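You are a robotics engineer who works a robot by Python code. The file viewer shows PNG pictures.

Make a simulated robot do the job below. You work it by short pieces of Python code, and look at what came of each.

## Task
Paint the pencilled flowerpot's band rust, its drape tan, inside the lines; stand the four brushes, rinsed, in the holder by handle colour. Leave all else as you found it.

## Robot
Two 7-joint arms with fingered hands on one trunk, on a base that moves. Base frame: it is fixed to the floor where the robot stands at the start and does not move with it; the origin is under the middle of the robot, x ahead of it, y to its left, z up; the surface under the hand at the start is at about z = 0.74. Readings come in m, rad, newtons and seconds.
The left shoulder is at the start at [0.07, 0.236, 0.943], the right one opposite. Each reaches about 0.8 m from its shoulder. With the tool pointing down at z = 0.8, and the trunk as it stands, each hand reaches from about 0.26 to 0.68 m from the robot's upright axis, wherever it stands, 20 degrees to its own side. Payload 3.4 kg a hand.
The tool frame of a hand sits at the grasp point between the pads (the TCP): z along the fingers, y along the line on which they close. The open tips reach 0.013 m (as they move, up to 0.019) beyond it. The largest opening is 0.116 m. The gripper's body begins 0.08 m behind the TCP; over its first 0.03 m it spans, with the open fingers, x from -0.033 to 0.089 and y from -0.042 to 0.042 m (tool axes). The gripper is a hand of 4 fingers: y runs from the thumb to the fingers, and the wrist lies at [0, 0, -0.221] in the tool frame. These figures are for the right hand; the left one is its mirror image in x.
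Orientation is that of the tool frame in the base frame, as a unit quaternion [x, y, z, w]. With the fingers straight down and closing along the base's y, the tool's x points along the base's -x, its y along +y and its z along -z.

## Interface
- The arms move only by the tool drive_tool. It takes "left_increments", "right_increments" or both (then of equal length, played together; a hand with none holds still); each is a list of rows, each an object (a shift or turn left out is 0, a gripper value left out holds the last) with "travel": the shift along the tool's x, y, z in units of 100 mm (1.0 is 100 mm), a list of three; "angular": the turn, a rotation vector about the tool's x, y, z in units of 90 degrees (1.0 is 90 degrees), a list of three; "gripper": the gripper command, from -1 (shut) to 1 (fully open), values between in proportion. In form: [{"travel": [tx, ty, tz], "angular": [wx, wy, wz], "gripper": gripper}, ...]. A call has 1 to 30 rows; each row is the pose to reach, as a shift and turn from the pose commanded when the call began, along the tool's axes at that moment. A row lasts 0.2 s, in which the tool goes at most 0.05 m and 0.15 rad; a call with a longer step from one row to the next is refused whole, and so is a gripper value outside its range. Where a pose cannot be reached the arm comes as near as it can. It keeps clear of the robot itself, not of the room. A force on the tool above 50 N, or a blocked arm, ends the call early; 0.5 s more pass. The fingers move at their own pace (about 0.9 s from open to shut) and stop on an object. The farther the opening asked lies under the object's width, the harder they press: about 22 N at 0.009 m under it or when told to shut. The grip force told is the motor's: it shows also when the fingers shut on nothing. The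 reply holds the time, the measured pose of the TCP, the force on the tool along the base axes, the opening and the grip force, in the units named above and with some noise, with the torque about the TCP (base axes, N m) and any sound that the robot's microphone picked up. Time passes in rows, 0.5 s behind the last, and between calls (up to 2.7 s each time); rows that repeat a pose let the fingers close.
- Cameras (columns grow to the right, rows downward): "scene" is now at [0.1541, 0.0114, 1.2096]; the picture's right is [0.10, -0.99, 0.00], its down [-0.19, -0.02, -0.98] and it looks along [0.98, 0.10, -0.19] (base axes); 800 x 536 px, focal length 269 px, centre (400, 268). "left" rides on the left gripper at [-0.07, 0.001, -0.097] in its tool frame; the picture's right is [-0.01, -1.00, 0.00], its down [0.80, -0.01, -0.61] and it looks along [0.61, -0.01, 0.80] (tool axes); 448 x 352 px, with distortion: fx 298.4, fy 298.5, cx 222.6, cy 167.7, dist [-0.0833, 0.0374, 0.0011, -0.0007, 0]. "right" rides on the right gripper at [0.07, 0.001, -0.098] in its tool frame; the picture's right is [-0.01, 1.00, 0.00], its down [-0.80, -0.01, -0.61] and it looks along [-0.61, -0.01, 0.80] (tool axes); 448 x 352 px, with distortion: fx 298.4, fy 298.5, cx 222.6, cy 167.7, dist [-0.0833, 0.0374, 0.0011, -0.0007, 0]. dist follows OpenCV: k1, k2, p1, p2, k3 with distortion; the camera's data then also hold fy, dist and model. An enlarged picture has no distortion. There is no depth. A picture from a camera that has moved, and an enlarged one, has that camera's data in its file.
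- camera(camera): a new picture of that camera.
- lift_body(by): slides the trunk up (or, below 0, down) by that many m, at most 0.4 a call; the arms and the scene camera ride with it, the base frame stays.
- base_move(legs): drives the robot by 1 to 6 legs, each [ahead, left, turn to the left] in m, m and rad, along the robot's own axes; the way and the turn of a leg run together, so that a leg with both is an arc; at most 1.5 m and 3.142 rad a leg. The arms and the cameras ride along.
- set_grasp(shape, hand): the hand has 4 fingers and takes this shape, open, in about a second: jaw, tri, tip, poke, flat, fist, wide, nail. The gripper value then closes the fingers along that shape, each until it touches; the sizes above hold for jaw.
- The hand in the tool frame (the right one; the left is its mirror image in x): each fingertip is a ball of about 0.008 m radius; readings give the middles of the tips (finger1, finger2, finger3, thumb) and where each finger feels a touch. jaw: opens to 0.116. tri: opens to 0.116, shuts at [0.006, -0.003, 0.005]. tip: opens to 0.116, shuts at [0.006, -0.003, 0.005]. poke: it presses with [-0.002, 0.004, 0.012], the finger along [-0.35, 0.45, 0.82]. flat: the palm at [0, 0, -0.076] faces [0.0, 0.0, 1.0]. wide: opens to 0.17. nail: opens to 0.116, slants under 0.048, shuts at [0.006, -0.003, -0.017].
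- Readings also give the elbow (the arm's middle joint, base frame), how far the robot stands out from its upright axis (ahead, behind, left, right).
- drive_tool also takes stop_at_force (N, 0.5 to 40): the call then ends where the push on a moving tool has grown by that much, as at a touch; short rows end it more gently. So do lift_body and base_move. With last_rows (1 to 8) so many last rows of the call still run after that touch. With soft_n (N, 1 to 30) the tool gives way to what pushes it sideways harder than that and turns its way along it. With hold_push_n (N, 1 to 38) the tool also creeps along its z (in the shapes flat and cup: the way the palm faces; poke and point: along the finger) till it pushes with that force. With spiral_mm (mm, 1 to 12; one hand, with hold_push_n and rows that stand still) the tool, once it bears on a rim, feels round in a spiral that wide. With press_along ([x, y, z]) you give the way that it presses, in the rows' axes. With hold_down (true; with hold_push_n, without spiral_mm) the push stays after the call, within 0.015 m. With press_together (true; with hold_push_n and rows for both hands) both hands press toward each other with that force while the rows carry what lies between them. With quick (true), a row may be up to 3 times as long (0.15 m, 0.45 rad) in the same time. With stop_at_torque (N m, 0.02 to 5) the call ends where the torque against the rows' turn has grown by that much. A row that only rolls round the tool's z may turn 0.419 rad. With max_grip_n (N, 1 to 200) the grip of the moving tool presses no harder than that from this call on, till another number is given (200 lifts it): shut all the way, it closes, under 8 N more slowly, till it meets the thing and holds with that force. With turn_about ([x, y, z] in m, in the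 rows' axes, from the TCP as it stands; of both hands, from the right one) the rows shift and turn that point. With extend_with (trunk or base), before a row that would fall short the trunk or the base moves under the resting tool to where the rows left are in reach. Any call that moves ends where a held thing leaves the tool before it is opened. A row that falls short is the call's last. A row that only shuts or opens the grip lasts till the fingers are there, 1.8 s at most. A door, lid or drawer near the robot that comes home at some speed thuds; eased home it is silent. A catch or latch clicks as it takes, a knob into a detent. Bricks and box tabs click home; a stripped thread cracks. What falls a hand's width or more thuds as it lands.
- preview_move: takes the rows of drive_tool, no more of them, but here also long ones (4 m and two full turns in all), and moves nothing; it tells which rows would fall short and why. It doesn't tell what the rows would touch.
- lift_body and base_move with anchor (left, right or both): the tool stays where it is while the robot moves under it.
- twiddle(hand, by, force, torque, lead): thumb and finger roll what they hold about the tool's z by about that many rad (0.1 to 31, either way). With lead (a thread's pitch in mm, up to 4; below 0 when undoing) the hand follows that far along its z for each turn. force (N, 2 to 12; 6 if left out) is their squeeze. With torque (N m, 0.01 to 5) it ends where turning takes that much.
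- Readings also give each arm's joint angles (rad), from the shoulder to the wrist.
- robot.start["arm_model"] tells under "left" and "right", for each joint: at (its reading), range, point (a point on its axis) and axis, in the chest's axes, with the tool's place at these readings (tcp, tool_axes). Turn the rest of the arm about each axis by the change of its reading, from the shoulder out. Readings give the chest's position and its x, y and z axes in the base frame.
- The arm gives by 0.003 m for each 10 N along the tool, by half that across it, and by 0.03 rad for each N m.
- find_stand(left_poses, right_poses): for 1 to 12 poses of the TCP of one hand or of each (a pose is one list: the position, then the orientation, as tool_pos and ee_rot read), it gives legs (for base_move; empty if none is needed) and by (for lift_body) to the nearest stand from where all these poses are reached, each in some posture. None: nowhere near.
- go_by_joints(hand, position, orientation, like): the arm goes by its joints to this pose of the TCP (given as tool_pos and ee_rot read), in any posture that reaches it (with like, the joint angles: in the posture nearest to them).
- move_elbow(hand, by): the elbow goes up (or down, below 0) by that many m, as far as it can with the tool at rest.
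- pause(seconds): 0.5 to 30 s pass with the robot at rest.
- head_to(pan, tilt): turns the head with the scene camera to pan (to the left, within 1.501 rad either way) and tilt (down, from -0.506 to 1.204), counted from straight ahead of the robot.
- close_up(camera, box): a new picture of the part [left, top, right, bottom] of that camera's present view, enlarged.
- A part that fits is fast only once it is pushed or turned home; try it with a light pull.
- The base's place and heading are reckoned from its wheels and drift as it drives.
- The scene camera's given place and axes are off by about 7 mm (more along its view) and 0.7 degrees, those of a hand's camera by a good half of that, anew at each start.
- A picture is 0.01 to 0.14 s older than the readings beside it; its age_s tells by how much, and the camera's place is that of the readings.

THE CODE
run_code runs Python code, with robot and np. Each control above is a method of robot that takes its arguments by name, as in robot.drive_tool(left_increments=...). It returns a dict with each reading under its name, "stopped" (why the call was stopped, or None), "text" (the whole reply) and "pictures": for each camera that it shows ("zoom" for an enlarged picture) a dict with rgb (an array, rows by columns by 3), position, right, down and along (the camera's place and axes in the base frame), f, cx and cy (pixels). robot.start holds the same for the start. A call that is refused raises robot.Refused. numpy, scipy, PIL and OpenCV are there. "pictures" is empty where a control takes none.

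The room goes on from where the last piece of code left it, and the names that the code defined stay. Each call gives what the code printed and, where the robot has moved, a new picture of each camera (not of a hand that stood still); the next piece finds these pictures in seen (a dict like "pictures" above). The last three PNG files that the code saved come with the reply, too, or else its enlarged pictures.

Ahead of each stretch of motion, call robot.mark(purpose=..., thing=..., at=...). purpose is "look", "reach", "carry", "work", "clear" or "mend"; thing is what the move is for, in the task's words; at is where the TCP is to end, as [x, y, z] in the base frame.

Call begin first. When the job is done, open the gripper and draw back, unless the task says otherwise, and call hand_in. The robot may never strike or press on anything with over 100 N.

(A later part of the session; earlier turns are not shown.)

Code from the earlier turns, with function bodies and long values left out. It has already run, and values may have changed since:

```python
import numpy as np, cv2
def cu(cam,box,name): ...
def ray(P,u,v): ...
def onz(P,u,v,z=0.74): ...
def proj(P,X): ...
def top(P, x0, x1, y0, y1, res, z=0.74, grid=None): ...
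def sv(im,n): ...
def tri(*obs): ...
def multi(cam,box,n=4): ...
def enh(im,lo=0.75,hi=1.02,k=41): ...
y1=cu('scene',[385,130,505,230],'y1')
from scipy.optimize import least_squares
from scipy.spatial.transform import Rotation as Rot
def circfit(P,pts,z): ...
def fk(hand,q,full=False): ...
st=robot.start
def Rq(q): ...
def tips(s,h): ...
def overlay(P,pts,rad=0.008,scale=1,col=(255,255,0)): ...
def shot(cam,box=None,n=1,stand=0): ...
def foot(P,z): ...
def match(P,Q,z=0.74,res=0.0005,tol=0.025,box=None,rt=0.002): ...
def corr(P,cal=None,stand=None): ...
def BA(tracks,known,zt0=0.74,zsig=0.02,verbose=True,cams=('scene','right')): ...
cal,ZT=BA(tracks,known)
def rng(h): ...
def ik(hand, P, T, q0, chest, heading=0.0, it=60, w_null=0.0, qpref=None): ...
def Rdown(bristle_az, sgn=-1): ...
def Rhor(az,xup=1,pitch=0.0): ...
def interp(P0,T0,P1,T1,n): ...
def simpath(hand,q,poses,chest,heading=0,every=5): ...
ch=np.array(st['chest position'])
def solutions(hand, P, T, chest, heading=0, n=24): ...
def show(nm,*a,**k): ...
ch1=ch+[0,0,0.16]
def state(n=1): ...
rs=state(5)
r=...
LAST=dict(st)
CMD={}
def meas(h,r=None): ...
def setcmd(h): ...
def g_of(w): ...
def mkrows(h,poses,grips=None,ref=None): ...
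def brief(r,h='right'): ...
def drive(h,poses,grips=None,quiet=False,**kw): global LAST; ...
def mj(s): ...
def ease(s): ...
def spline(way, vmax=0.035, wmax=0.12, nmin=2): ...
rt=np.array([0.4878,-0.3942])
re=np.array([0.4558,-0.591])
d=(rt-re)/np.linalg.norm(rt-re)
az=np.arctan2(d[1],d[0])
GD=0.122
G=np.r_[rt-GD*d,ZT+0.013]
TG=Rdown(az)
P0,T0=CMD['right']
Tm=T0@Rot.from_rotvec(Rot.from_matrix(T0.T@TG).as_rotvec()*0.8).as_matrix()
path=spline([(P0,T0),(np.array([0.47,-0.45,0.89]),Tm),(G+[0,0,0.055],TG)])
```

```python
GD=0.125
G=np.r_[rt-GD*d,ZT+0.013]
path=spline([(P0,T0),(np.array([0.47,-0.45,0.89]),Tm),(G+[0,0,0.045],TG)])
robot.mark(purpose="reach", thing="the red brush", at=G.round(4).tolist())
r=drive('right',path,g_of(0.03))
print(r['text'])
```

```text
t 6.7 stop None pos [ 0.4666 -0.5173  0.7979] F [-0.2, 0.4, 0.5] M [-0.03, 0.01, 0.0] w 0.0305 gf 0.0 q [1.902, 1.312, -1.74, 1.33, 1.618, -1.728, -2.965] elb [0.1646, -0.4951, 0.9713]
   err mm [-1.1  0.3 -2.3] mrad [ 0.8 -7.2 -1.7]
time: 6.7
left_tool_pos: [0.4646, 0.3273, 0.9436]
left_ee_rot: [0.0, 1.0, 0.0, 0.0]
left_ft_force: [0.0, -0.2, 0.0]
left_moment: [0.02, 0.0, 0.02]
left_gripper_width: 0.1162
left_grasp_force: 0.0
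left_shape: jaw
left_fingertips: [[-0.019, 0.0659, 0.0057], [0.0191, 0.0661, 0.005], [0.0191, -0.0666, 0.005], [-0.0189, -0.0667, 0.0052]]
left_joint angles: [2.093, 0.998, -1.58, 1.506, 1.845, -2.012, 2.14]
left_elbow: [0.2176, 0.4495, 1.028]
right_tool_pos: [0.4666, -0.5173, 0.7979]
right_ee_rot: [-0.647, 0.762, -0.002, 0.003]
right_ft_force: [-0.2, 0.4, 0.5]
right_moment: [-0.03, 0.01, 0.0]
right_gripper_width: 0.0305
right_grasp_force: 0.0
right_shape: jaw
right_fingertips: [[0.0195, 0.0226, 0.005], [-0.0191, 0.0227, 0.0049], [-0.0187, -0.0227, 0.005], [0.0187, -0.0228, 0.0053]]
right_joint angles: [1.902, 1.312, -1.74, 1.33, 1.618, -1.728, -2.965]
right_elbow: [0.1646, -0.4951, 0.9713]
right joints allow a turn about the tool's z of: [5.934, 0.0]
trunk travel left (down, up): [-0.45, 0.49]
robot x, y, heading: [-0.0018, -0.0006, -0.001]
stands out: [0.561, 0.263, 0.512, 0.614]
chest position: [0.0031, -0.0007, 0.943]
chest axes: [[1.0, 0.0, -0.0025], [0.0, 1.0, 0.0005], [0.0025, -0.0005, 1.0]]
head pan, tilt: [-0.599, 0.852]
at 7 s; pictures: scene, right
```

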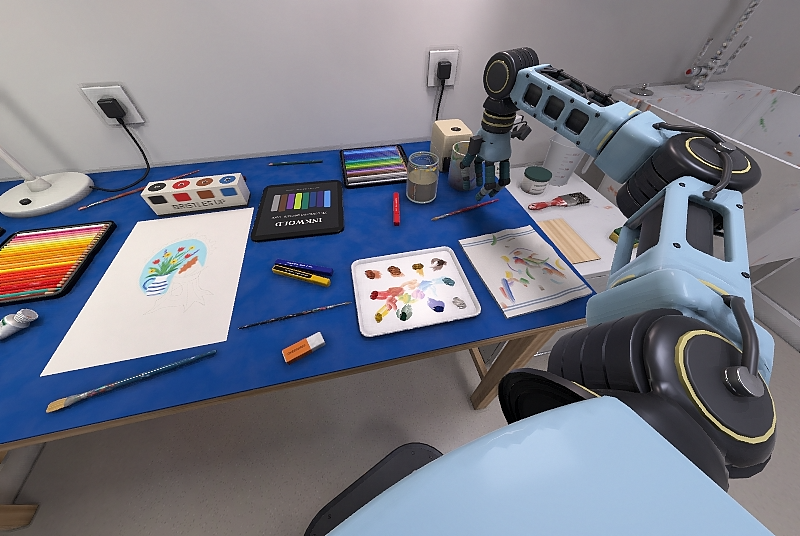

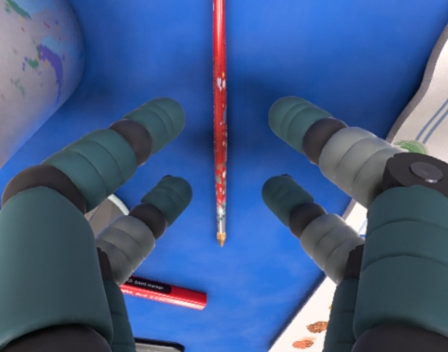

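```python
h1=shot('right',[140,130,300,256]); h2=shot('right',[140,0,300,126]); h3=shot('right',[280,270,384,352])
s1=shot('scene',[425,140,545,230])
sv(np.hstack([h1['rgb'],h2['rgb'],h3['rgb']]),'o1'); sv(overlay(corr(s1),tips(LAST,'right')),'o2')
s2=shot('scene',[490,120,640,280]); sv(s2['rgb'],'o3')
```

```text
at 7 s; pictures: o1.png, o2.png, o3.png
```

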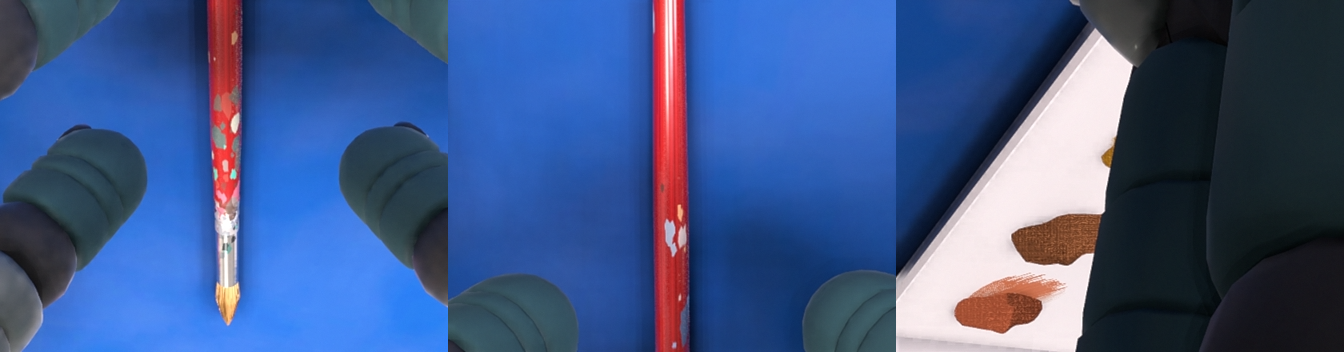

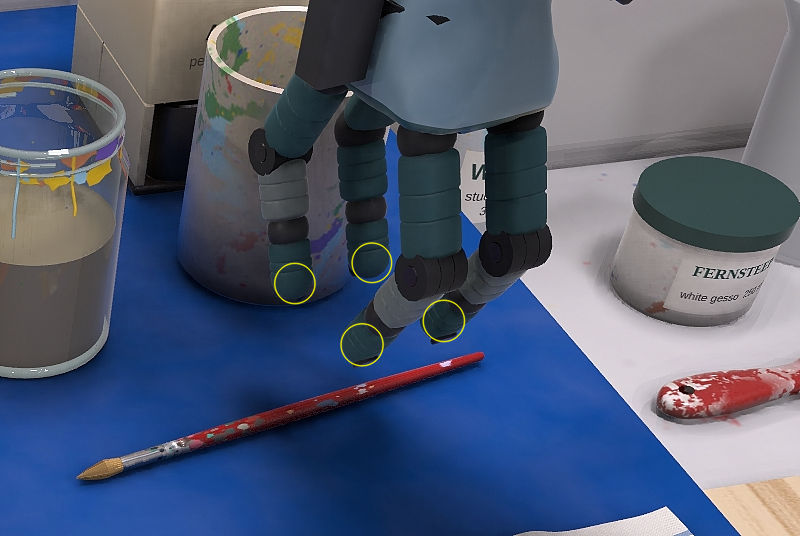

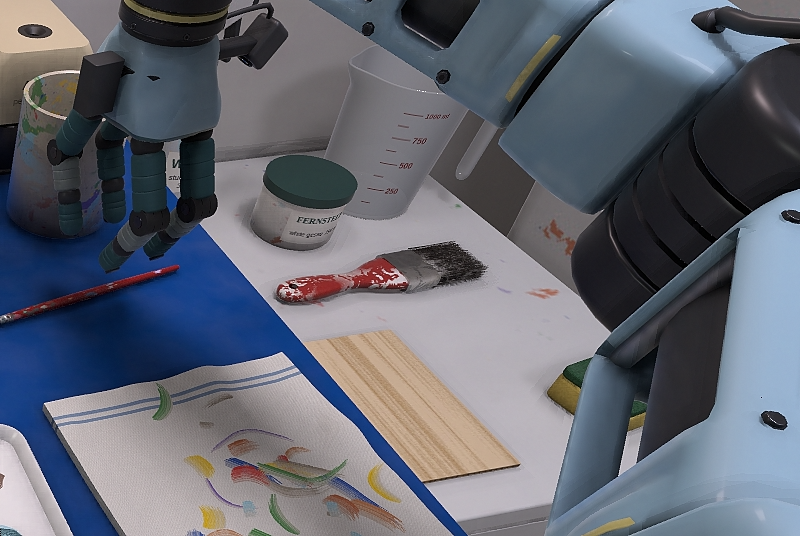

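```python
print('tip',tri((corr(h1),228,326),(corr(s1),77,479)))
print('ferrule start',tri((corr(h1),228,286),(corr(s1),121,465)))
A=onz(corr(h1),228,326,ZT+0.004);B=onz(corr(h2),221,5,ZT+0.0035);C=onz(corr(h2),224,330,ZT+0.004)
print(A,B,C, onz(corr(s1),77,479,ZT+0.004), onz(corr(s1),484,355,ZT+0.003))
P,T=meas('right')
for X in (A,B,C): print(T.T@(X-P))
for P_,y in ((h2,5),(h2,170),(h2,330),(h1,20),(h1,100)):
    row=P_['rgb'][y].astype(int); m=np.where((row[:,0]-row[:,2])>10)[0]
    a=onz(corr(P_),m.min()-0.5,y,ZT+0.004);b=onz(corr(P_),m.max()+0.5,y,ZT+0.004); print(np.linalg.norm(a-b).round(4),np.linalg.norm((a+b)/2-A).round(3))
```

```text
tip (array([ 0.4899, -0.3962,  0.744 ]), [0.0001, 0.0001])
ferrule start (array([ 0.4863, -0.4151,  0.7453]), [0.0005, 0.0005])
[ 0.48948889 -0.39896392  0.74619038] [ 0.46170237 -0.56709212  0.74569038] [ 0.47119758 -0.51001095  0.74619038] [ 0.48785798 -0.39432945  0.74619038] [ 0.45648571 -0.59231188  0.74519038]
[-0.12037856 -0.00303751  0.05197105]
[ 0.05003089 -0.00287948  0.05213161]
[-0.0078354  -0.00299602  0.0517473 ]
0.0048 0.17
0.0059 0.145
0.0051 0.113
0.0068 0.1
0.0067 0.08
at 7 s; pictures: none, as the robot has not moved
```

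```python
Pm,Tm_=meas('right'); Pc,Tc=CMD['right']
bias=Pm-Pc
A=np.array([0.4897,-0.3965]); d=(A-B[:2])/np.linalg.norm(A-B[:2]); az=np.arctan2(d[1],d[0]); print(np.degrees(az))
G=np.r_[A-GD*d,0.754]
eR=Rot.from_matrix(Tm_@Tc.T)
TG=(eR.inv()*Rot.from_matrix(Rdown(az))).as_matrix()
Gc=G-bias
zs=[0.040,0.035,0.030,0.025,0.020,0.015,0.011,0.008,0.006,0.005,0.004,0.003,0.002,0.001,0,-0.001,-0.002,-0.003,-0.004,-0.005]
path=[]
for i,z in enumerate(zs):
    s=min(1,(i+1)/4); xy=Pc[:2]*(1-s)+Gc[:2]*s
    path.append((np.r_[xy,Gc[2]+z],TG))
r=drive('right',path,g_of(0.02),stop_at_force=2.5)
print(r['text'])
```

```text
80.67969003389923
t 11.3 stop stopped in row 20 (right hand): the force on the tool changed by as much as was asked; the commanded pose now lies on the row's line, as far along as the tool got pos [ 0.4706 -0.5192  0.7541] F [0.3, 0.2, -1.0] M [0.0, 0.0, -0.03] w 0.021 gf 0.1 q [1.859, 1.309, -1.834, 1.323, 1.639, -1.609, -2.972] elb [0.1669, -0.493, 0.9627]
   err mm [0.  0.9 2.8] mrad [ 1.3 -1.5 -1.9]
time: 11.3
left_tool_pos: [0.4647, 0.3273, 0.9436]
left_ee_rot: [0.0, 1.0, 0.0, 0.0]
left_ft_force: [-0.2, -0.3, 0.9]
left_moment: [-0.02, 0.0, -0.02]
left_gripper_width: 0.1162
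left_grasp_force: 0.0
left_shape: jaw
left_fingertips: [[-0.019, 0.0659, 0.0057], [0.0191, 0.0661, 0.005], [0.0191, -0.0666, 0.005], [-0.0189, -0.0667, 0.0052]]
left_joint angles: [2.093, 0.998, -1.581, 1.508, 1.843, -2.011, 2.14]
left_elbow: [0.2202, 0.4491, 1.0331]
right_tool_pos: [0.4706, -0.5192, 0.7541]
right_ee_rot: [-0.647, 0.762, 0.002, -0.002]
right_ft_force: [0.3, 0.2, -1.0]
right_moment: [0.0, 0.0, -0.03]
right_gripper_width: 0.021
right_grasp_force: 0.1
right_shape: jaw
right_fingertips: [[0.019, 0.0179, 0.0057], [-0.0189, 0.0178, 0.0048], [-0.0197, -0.0179, 0.0037], [0.0194, -0.018, 0.0041]]
right_joint angles: [1.859, 1.309, -1.834, 1.323, 1.639, -1.609, -2.972]
right_elbow: [0.1669, -0.493, 0.9627]
right joints allow a turn about the tool's z of: [5.934, 0.0]
trunk travel left (down, up): [-0.451, 0.489]
robot x, y, heading: [-0.0018, -0.0006, -0.001]
stands out: [0.561, 0.263, 0.513, 0.616]
chest position: [0.0026, -0.0011, 0.944]
chest axes: [[1.0, 0.0, -0.0025], [0.0, 1.0, 0.0005], [0.0025, -0.0005, 1.0]]
head pan, tilt: [-0.599, 0.852]
stopped in row 20 (right hand): the force on the tool changed by as much as was asked; the commanded pose now lies on the row's line, as far along as the tool got
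at 11 s; pictures: scene, right
```

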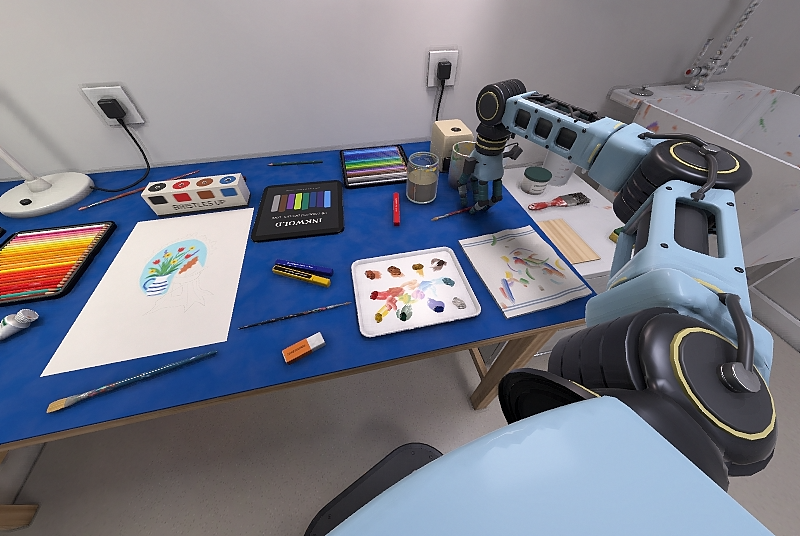

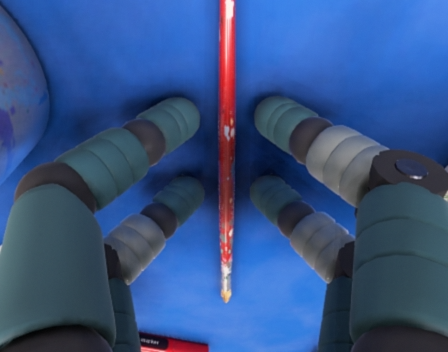

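```python
s1=shot('scene',[445,180,515,227],2); sv(s1['rgb'],'o1')
h1=shot('right',[150,80,310,230]); sv(cv2.resize(h1['rgb'],None,fx=2,fy=2),'o2')
```

```text
at 11 s; pictures: o1.png, o2.png
```

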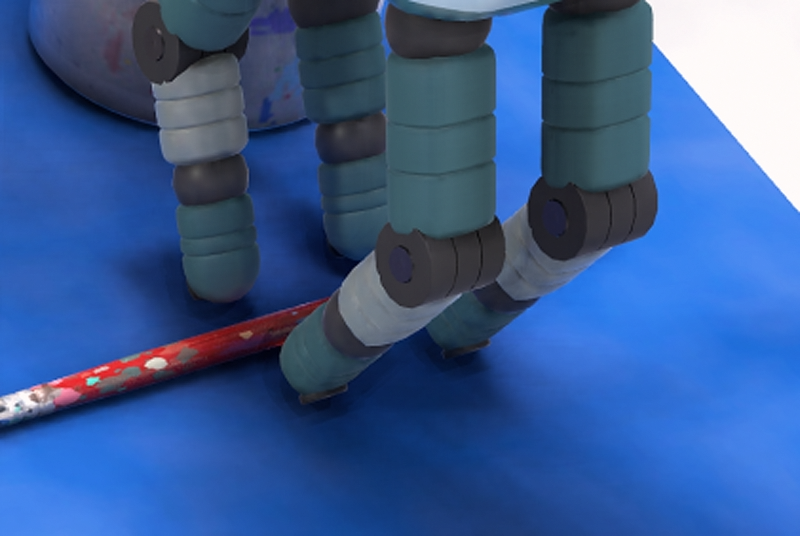

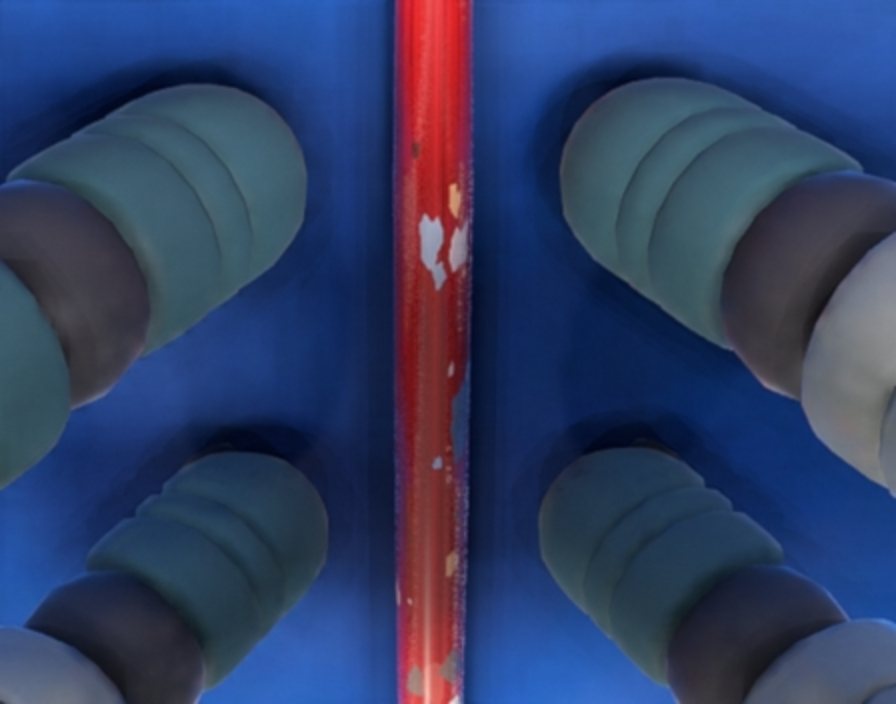

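```python
Pc,Tc=CMD['right']
r=drive('right',[(Pc,Tc)]*6,[None,None,-1,-1,-1,-1],hold_push_n=2,max_grip_n=8)
print(r['text'])
s1=shot('scene',[445,180,515,227],2); sv(s1['rgb'],'o1')
h1=shot('right',[150,80,310,230]); sv(cv2.resize(h1['rgb'],None,fx=2,fy=2),'o2')
```

```text
t 14.1 stop None pos [ 0.4699 -0.5196  0.7557] F [0.4, 0.4, 3.1] M [0.02, 0.02, 0.0] w 0.0003 gf 5.3 q [1.861, 1.309, -1.831, 1.325, 1.639, -1.613, -2.972] elb [0.1663, -0.4927, 0.9664]
   err mm [-0.7 -0.4  1.6] mrad [ 0.  -0.   1.5]
time: 14.1
left_tool_pos: [0.4644, 0.3278, 0.9436]
left_ee_rot: [0.0, 1.0, 0.0, 0.0]
left_ft_force: [0.1, 0.1, 0.1]
left_mean force: [-0.1, 0.11, -0.09]
left_moment: [0.0, 0.0, 0.0]
left_gripper_width: 0.1162
left_grasp_force: 0.0
left_shape: jaw
left_fingertips: [[-0.019, 0.0659, 0.0057], [0.0191, 0.0661, 0.005], [0.0191, -0.0666, 0.005], [-0.0189, -0.0667, 0.0052]]
left_joint angles: [2.091, 0.998, -1.581, 1.508, 1.843, -2.011, 2.14]
left_elbow: [0.2231, 0.454, 1.0293]
right_tool_pos: [0.4699, -0.5196, 0.7557]
right_ee_rot: [-0.648, 0.762, 0.002, -0.002]
right_ft_force: [0.4, 0.4, 3.1]
right_mean force: [-0.39, 0.17, 3.01]
right_moment: [0.02, 0.02, 0.0]
right_gripper_width: 0.0003
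right_grasp_force: 5.3
right_shape: jaw
right_fingertips: [[0.0192, 0.0027, 0.0024], [-0.019, 0.0037, 0.003], [-0.019, -0.0061, 0.0033], [0.0192, -0.0061, 0.0034]]
right_joint angles: [1.861, 1.309, -1.831, 1.325, 1.639, -1.613, -2.972]
right_elbow: [0.1663, -0.4927, 0.9664]
right joints allow a turn about the tool's z of: [5.934, 0.0]
trunk travel left (down, up): [-0.451, 0.489]
robot x, y, heading: [-0.0018, -0.0006, -0.001]
stands out: [0.561, 0.263, 0.513, 0.616]
chest position: [0.0022, -0.0007, 0.944]
chest axes: [[1.0, 0.0001, -0.0021], [-0.0001, 1.0, 0.0001], [0.0021, -0.0001, 1.0]]
head pan, tilt: [-0.599, 0.852]
at 14 s; pictures: scene, right, o1.png, o2.png
```

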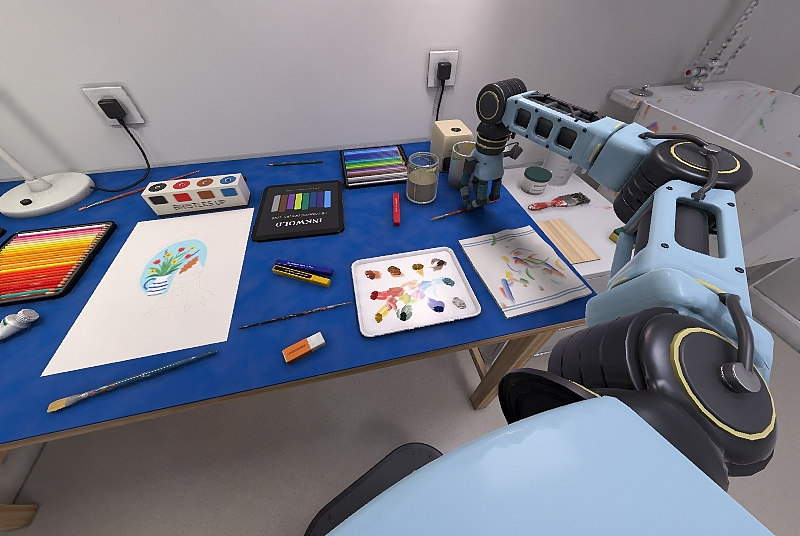

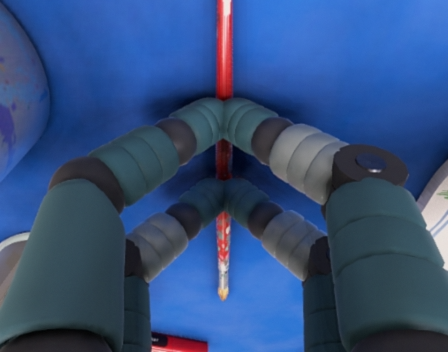

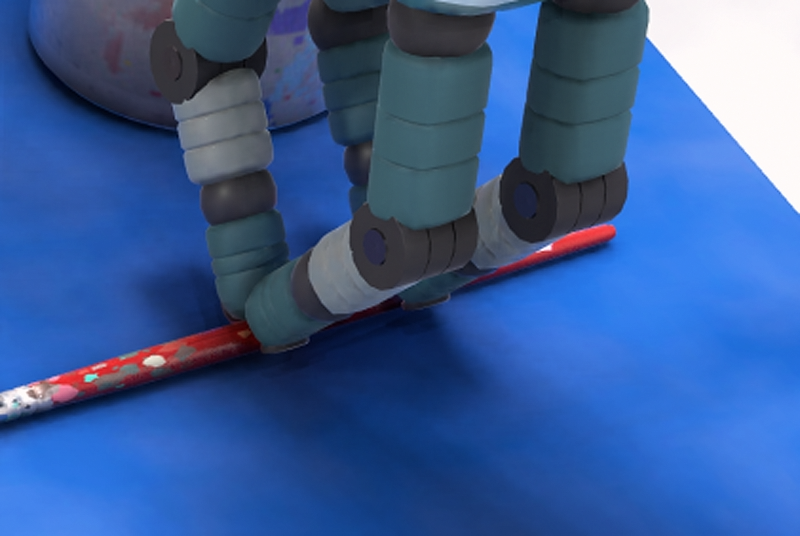

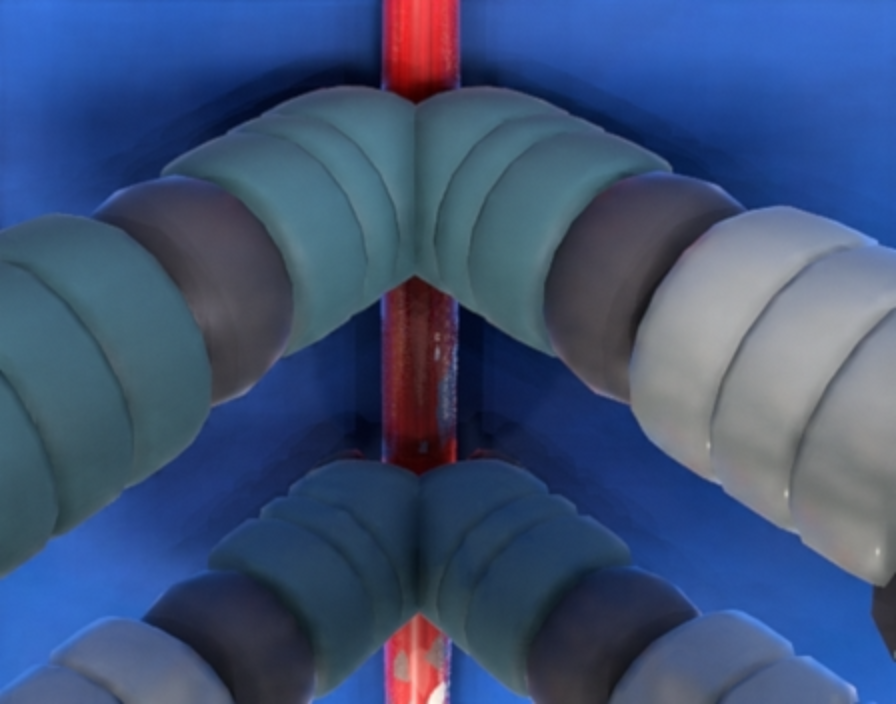

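```python
Pc,Tc=CMD['right']
up=Pc+Tc[:,1]*0.03+[0,0,0.035]
robot.mark(purpose="mend", thing="the red brush", at=up.round(4).tolist())
path=[(Pc+[0,0,0.002],Tc),(Pc+[0,0,0.008],Tc),(Pc+[0,0,0.018]+Tc[:,1]*0.003,Tc),(Pc+[0,0,0.028]+Tc[:,1]*0.015,Tc),(Pc+[0,0,0.034]+Tc[:,1]*0.027,Tc),(up,Tc)]
r=drive('right',path,g_of(0.03))
r=robot.set_grasp(shape='nail',hand='right'); LAST=r
print(r['text'])
```

```text
t 15.6 stop None pos [ 0.4406 -0.5155  0.7896] F [0.5, -0.6, 0.5] M [-0.03, 0.0, 0.0] w 0.0307 gf 0.1 q [1.93, 1.41, -1.772, 1.466, 1.611, -1.733, -2.925] elb [0.1392, -0.5042, 0.9632]
   err mm [ 0.3 -0.7 -1.3] mrad [-2.8  0.2  0. ]
time: 16.5
left_tool_pos: [0.4646, 0.3274, 0.9437]
left_ee_rot: [0.0, 1.0, 0.0, 0.0]
left_ft_force: [0.0, -0.2, 0.4]
left_moment: [0.05, 0.03, -0.01]
left_gripper_width: 0.1162
left_grasp_force: 0.0
left_shape: jaw
left_fingertips: [[-0.019, 0.0659, 0.0057], [0.0191, 0.0661, 0.005], [0.0191, -0.0666, 0.005], [-0.0189, -0.0667, 0.0052]]
left_joint angles: [2.091, 0.998, -1.581, 1.508, 1.843, -2.011, 2.14]
left_elbow: [0.22, 0.4514, 1.031]
right_tool_pos: [0.4404, -0.5153, 0.7896]
right_ee_rot: [-0.647, 0.763, 0.002, -0.002]
right_ft_force: [1.2, 0.0, 0.2]
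right_moment: [0.01, -0.01, 0.04]
right_gripper_width: 0.1155
right_grasp_force: 0.0
right_shape: nail
right_fingertips: [[0.0188, 0.0641, 0.0052], [-0.019, 0.0648, 0.0052], [-0.0193, -0.0648, 0.005], [0.02, -0.0652, 0.0056]]
right_joint angles: [1.93, 1.408, -1.772, 1.464, 1.613, -1.735, -2.927]
right_elbow: [0.1379, -0.499, 0.9619]
trunk travel left (down, up): [-0.451, 0.489]
robot x, y, heading: [-0.0018, -0.0006, -0.001]
stands out: [0.561, 0.263, 0.513, 0.61]
chest position: [0.0024, -0.0011, 0.944]
chest axes: [[1.0, 0.0, -0.0024], [0.0, 1.0, 0.0005], [0.0024, -0.0005, 1.0]]
head pan, tilt: [-0.599, 0.852]
at 17 s; pictures: scene, right
```

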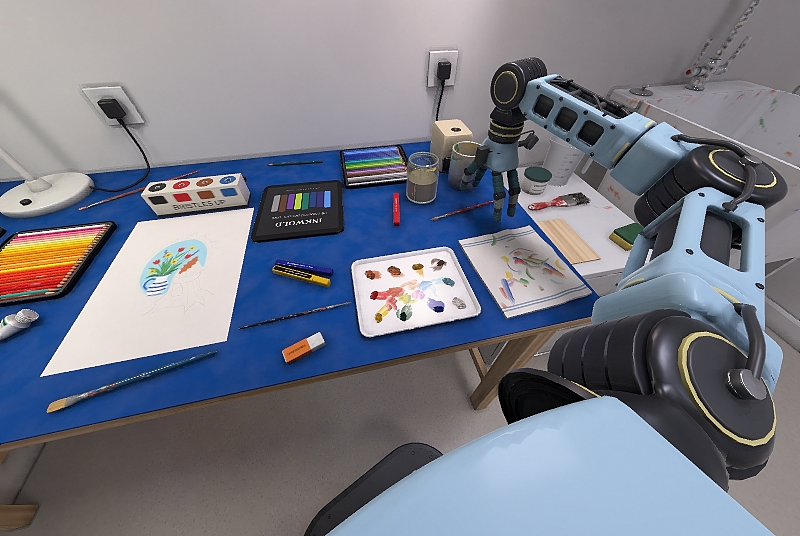

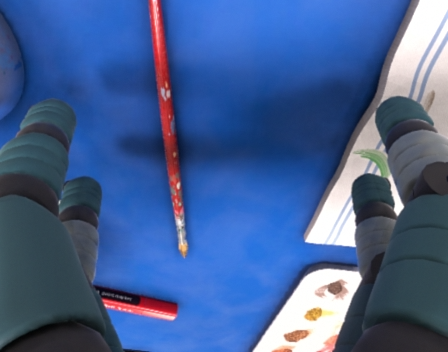

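```python
h1=shot('right',[120,170,250,272]); h2=shot('right',[90,0,220,102])
Pc,Tc=CMD['right']
tgt=Pc-Tc[:,1]*0.027+[0,0,-0.012]-Tc[:,0]*0.004
robot.mark(purpose="reach", thing="the red brush", at=[0.470,-0.516,0.745])
path=[(Pc+(tgt-Pc)*s,Tc) for s in (0,0.03,0.15,0.45,0.8,1)]
r=drive('right',path,g_of(0.018))
print(r['right_fingertips'])
s1=shot('scene',[440,150,530,225],2); sv(s1['rgb'],'o1')
sv(np.hstack([h1['rgb'],h2['rgb']]),'o2')
```

```text
t 19.8 stop None pos [ 0.4662 -0.5145  0.777 ] F [-0.1, -0.5, 0.7] M [0.01, -0.03, -0.01] w 0.0175 gf 0.0 q [1.876, 1.312, -1.778, 1.342, 1.627, -1.679, -2.955] elb [0.1628, -0.4896, 0.9673]
   err mm [-1.4  0.7 -1.7] mrad [ 1.5  1.3 -2.8]
[[0.0188, 0.0166, -0.0174], [-0.0188, 0.0168, -0.0169], [-0.0186, -0.0164, -0.0168], [0.0185, -0.0166, -0.0173]]
at 20 s; pictures: scene, right, o1.png, o2.png
```

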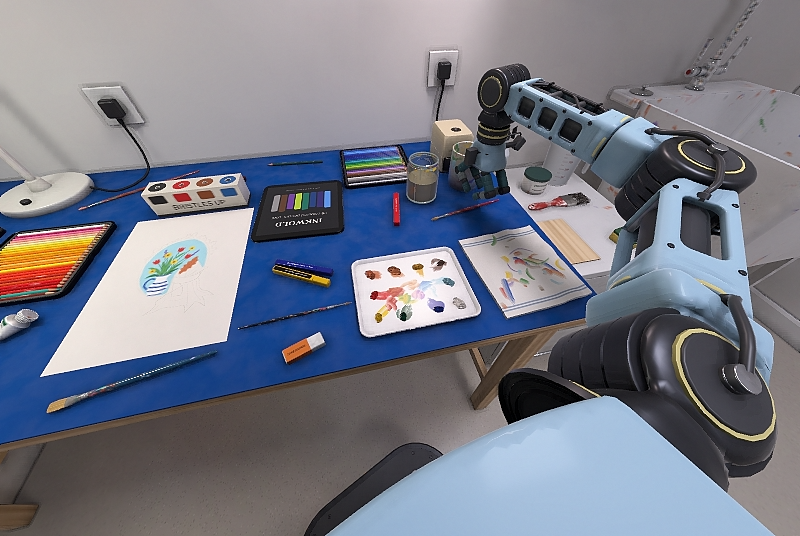

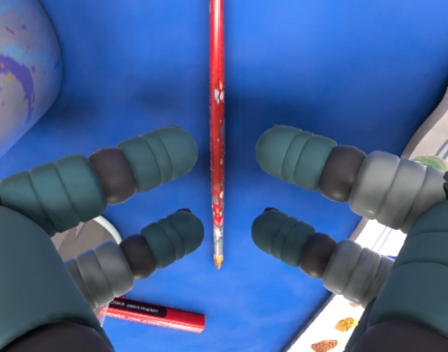

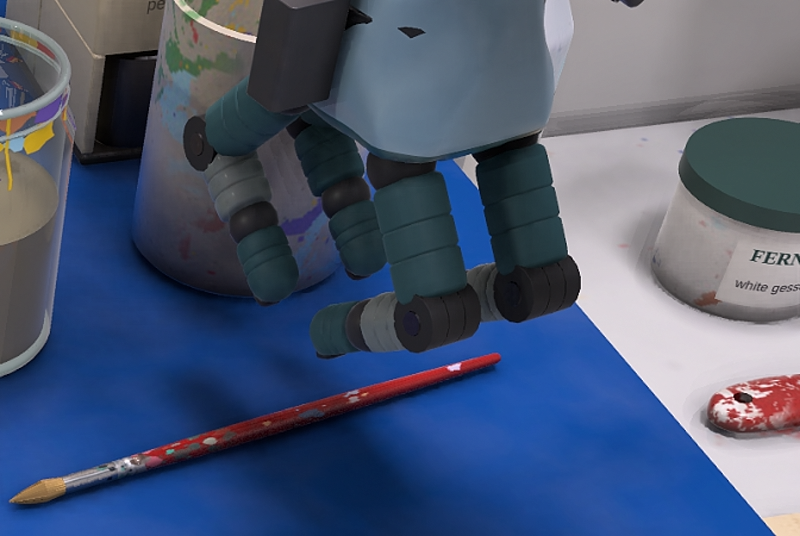

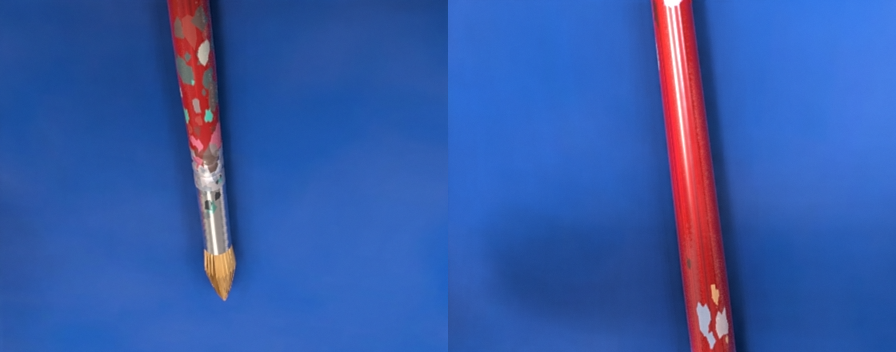

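```python
ZT=0.7405
P,T=meas('right')
def ontool(Pic,u,v,axis,val,pose=None):
    P,T=pose or meas('right'); o,dd=ray(corr(Pic),u,v); o=T.T@(o-P);dd=T.T@dd
    return o+dd*(val-o[axis])/dd[axis]
print('knuckle near',ontool(s1,408,322,0,-0.030),'far',ontool(s1,196,141,0,-0.030))
cupc=circfit(corr(y1),[(416,280),(440,314),(500,330),(550,322),(576,292)],ZT+0.002)[0]
jarc=circfit(corr(y1),[(196,350),(215,377),(280,394),(335,379),(357,345)],ZT+0.002)[0]
print(cupc,jarc,T.T@(np.r_[cupc[:2],0.76]-P),T.T@(np.r_[jarc[:2],0.76]-P))
hh=shot('right',[150,180,280,282]); hh2=shot('right',[150,0,280,102])
def redline(Pic,ys,z):
    out=[]
    for y in ys:
        row=Pic['rgb'][y].astype(int); m=np.where((row[:,0]-row[:,2])>0)[0]
        out.append(onz(corr(Pic),(m.min()+m.max())/2,y,z))
    return np.array(out)
pts=np.vstack([redline(hh2,[10,100,200,300],ZT+0.0035),redline(hh,[10,260,280],ZT+0.0035)])
print((pts-P)@T)
sv(np.hstack([hh['rgb'],hh2['rgb']]),'o2')
```

```text
knuckle near [-0.03        0.05559683 -0.04767373] far [-0.03       -0.05779408 -0.04824396]
[ 0.5689 -0.5707  0.0407] [ 0.5889 -0.4439  0.0396] [ 0.03867356 -0.11062285  0.01617625] [-0.08969015 -0.10963106  0.01628981]
[[ 0.0511013  -0.00362482  0.03293252]
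 [ 0.04161812 -0.00373378  0.0329396 ]
 [ 0.02988025 -0.00381206  0.03294878]
 [ 0.01664531 -0.00396804  0.03295864]
 [-0.04001351 -0.00491667  0.03299884]
 [-0.10712185 -0.00510774  0.03305313]
 [-0.11391963 -0.00520252  0.03305809]]
at 20 s; pictures: o2.png
```

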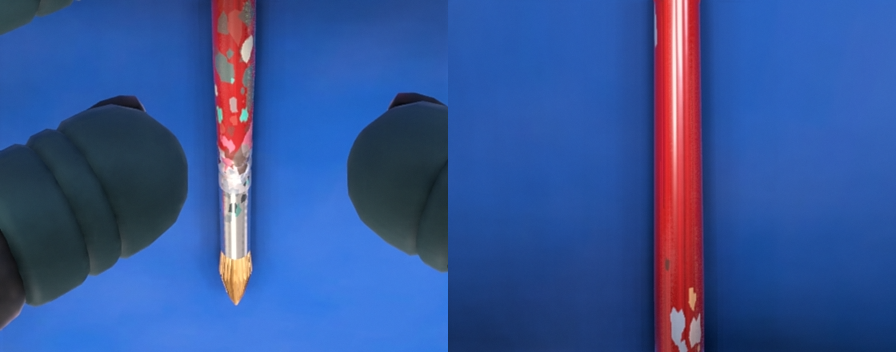

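```python
Pc,Tc=CMD['right']; Pm,_=meas('right')
tgt=Pc-Tc[:,1]*0.002-Tc[:,0]*0.002; tgt[2]=0.7365+(Pc[2]-Pm[2])
r=drive('right',[(Pc+(tgt-Pc)*s,Tc) for s in (0.1,0.35,0.65,0.88,0.97,1)],g_of(0.017))
Pc,Tc=CMD['right']
r=drive('right',[(Pc,Tc)]*10,[None]*6+[-1]*4,hold_push_n=3,max_grip_n=5)
print(r['text'])
s1=shot('scene',[445,180,515,227],2); sv(s1['rgb'],'o1')
h1=shot('right',[150,100,310,250]); sv(cv2.resize(h1['rgb'],None,fx=2,fy=2),'o2')
```

```text
t 21.3 stop None pos [ 0.4705 -0.5123  0.7381] F [-0.2, 0.1, 0.3] M [0.03, -0.01, -0.03] w 0.0175 gf 0.0 q [1.792, 1.316, -1.794, 1.353, 1.627, -1.578, -2.948] elb [0.1617, -0.4928, 0.9591]
   err mm [ 0.6  1.2 -0.1] mrad [-0.  -0.  -2.8]
t 24.3 stop None pos [ 0.4698 -0.5128  0.733 ] F [0.6, -0.3, 2.8] M [0.0, 0.01, -0.02] w 0.0004 gf 4.6 q [1.778, 1.318, -1.796, 1.353, 1.627, -1.562, -2.95] elb [0.1638, -0.4937, 0.9585]
   err mm [-0.1  0.7 -5.2] mrad [ 1.3 -1.5 -0. ]
time: 24.3
left_tool_pos: [0.4645, 0.3277, 0.9435]
left_ee_rot: [0.0, 1.0, 0.0, 0.0]
left_ft_force: [0.2, 0.8, -0.6]
left_mean force: [0.07, -0.23, 0.15]
left_moment: [0.01, -0.05, -0.02]
left_gripper_width: 0.1162
left_grasp_force: 0.0
left_shape: jaw
left_fingertips: [[-0.019, 0.0659, 0.0057], [0.0191, 0.0661, 0.005], [0.0191, -0.0666, 0.005], [-0.0189, -0.0667, 0.0052]]
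left_joint angles: [2.091, 0.998, -1.581, 1.508, 1.843, -2.011, 2.14]
left_elbow: [0.22, 0.4514, 1.031]
right_tool_pos: [0.4698, -0.5128, 0.733]
right_ee_rot: [-0.648, 0.762, 0.002, -0.001]
right_ft_force: [0.6, -0.3, 2.8]
right_mean force: [0.24, 0.01, 0.94]
right_moment: [0.0, 0.01, -0.02]
right_gripper_width: 0.0004
right_grasp_force: 4.6
right_shape: nail
right_fingertips: [[0.0188, 0.0069, -0.0199], [-0.0195, 0.006, -0.0188], [-0.0189, -0.0067, -0.0195], [0.0194, -0.0065, -0.0193]]
right_touch: [[0.0182, 0.003, -0.0122], [-0.0186, 0.003, -0.0132], [-0.0191, -0.003, -0.0128], [0.0183, -0.0015, -0.0135]]
right_joint angles: [1.778, 1.318, -1.796, 1.353, 1.627, -1.562, -2.95]
right_elbow: [0.1638, -0.4937, 0.9585]
right joints allow a turn about the tool's z of: [5.934, 0.0]
trunk travel left (down, up): [-0.451, 0.489]
robot x, y, heading: [-0.0018, -0.0006, -0.001]
stands out: [0.561, 0.263, 0.513, 0.609]
chest position: [0.0023, -0.0007, 0.9441]
chest axes: [[1.0, 0.0, -0.0022], [0.0, 1.0, 0.0001], [0.0022, -0.0001, 1.0]]
head pan, tilt: [-0.599, 0.852]
at 24 s; pictures: scene, right, o1.png, o2.png
```

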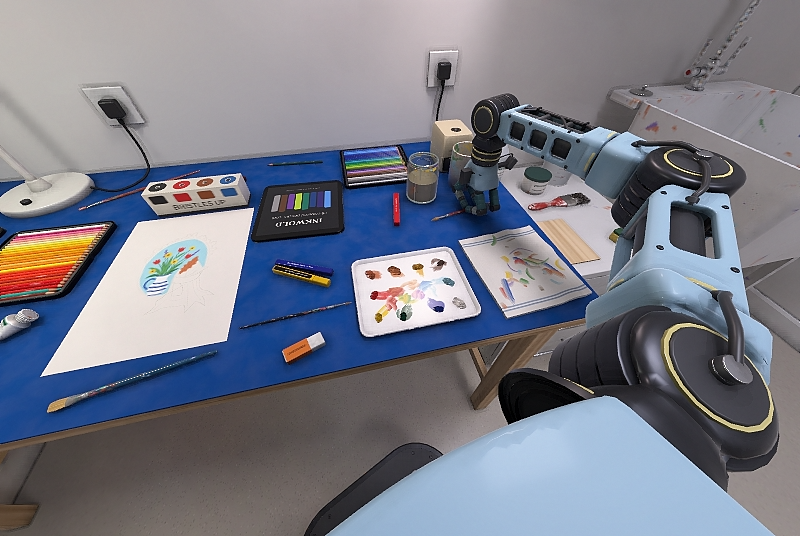

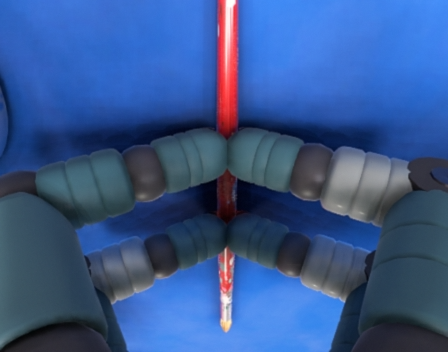

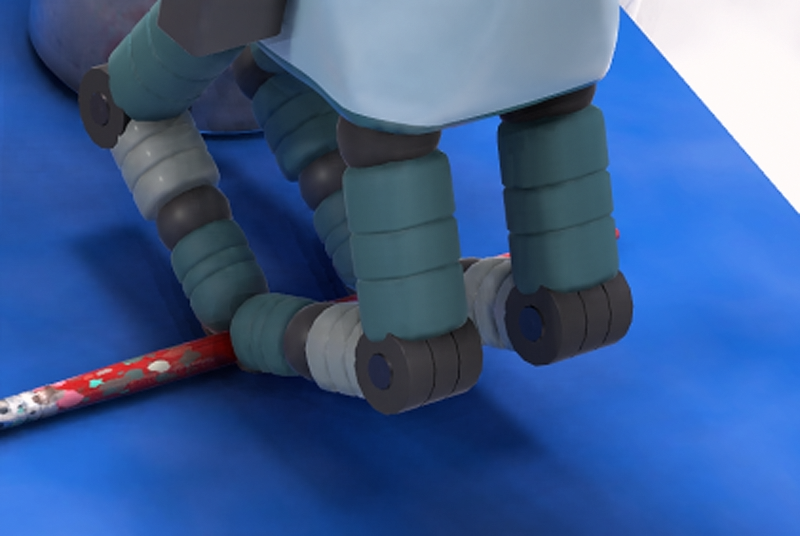

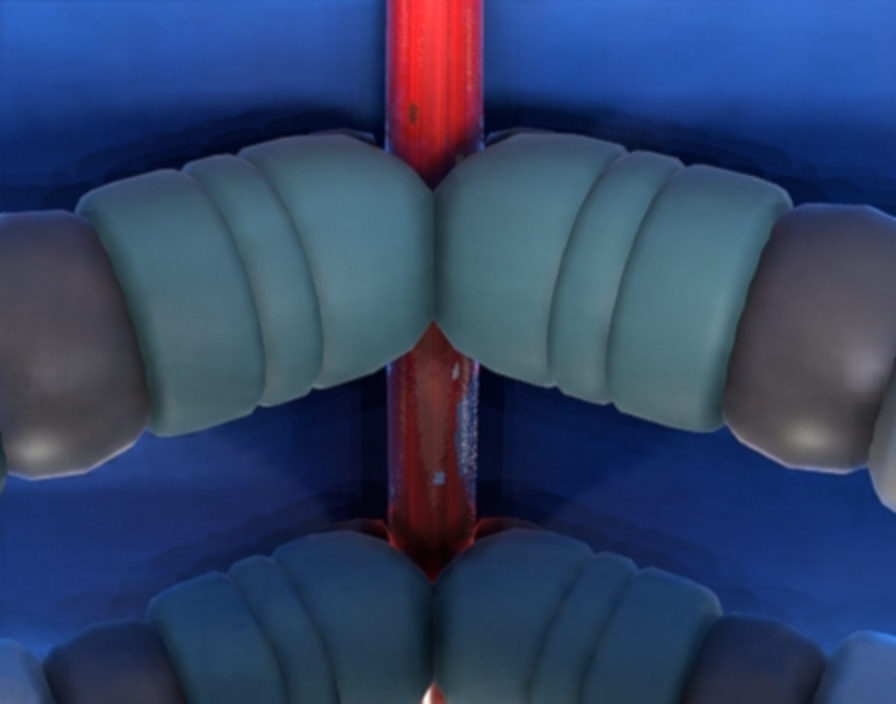

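```python
Pc,Tc=CMD['right']
robot.mark(purpose="carry", thing="the red brush", at=[0.42,-0.195,0.9])
r=drive('right',[(Pc+[0,0,z]+Tc[:,1]*z*0.1,Tc) for z in (0.004,0.011,0.019,0.027,0.033)])
print(r['right_fingertips'],r.get('right_touch'))
s1=shot('scene',[425,160,525,227],2); sv(s1['rgb'],'o1')
h1=shot('right',[150,100,310,250]); sv(cv2.resize(h1['rgb'],None,fx=2,fy=2),'o2')
```

```text
t 25.9 stop None pos [ 0.4673 -0.5118  0.7649] F [-0.4, -0.7, 0.9] M [-0.02, -0.02, -0.01] w 0.0001 gf 5.5 q [1.826, 1.321, -1.752, 1.36, 1.618, -1.651, -2.944] elb [0.1622, -0.4966, 0.9617]
   err mm [ 0.8  0.5 -1.1] mrad [-1.3  1.5  0. ]
[[0.0198, 0.0058, -0.0182], [-0.0195, 0.006, -0.0188], [-0.0187, -0.0073, -0.0173], [0.0185, -0.0057, -0.0178]] [[0.0169, 0.0026, -0.0115], [-0.0207, 0.0031, -0.0117], [-0.021, -0.0028, -0.0116], [0.0201, -0.0035, -0.0103]]
at 26 s; pictures: scene, right, o1.png, o2.png
```

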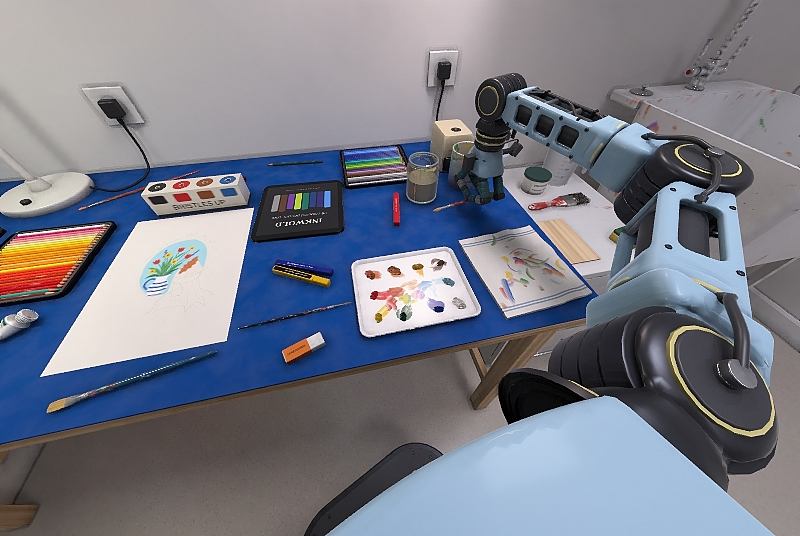

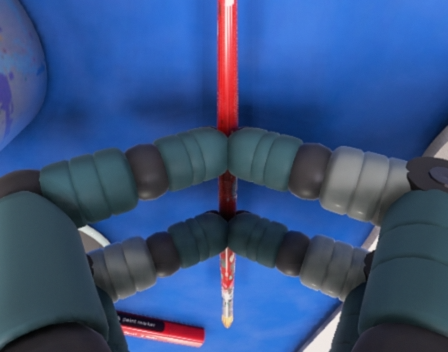

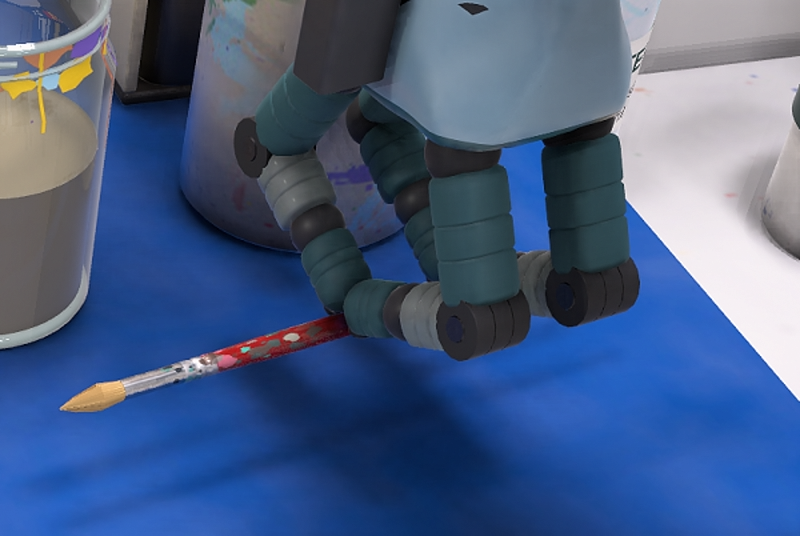

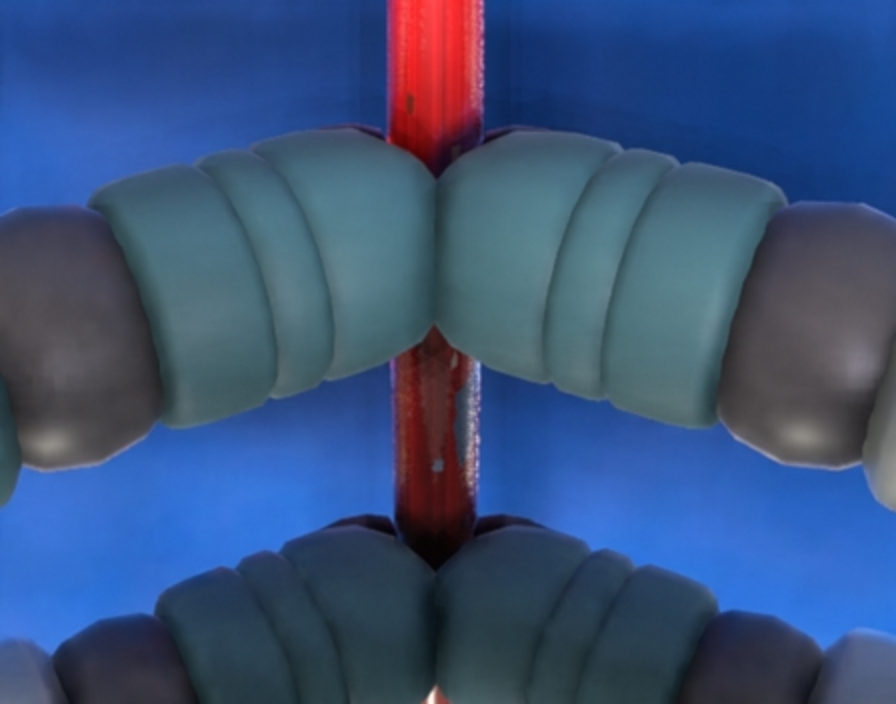

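```python
ht=shot('right',[185,280,277,352]); 
sv(ht['rgb'],'o1')
st_=shot('scene',[420,190,465,220]); sv(st_['rgb'],'o2')
D0=shot('scene',[115,232,235,322],6)
PAL0=shot('scene',[350,245,450,312],3)
TOW0=shot('scene',[450,215,610,322],2)
JAR0=shot('scene',[385,140,485,210],2)
HOL0=shot('scene',[135,165,260,225],2)
HOL1=shot('scene',[60,150,260,250],2)
BLK0=shot('scene',[230,280,360,345],2)
print(D0['f'])
X0,X1,Y0,Y1,RES=0.515,0.665,0.045,0.195,0.00015
T0img=top(corr(D0),X0,X1,Y0,Y1,RES,ZT)
sv(enh(T0img),'o3')
```

```text
1603.5
at 26 s; pictures: o1.png, o2.png, o3.png
```

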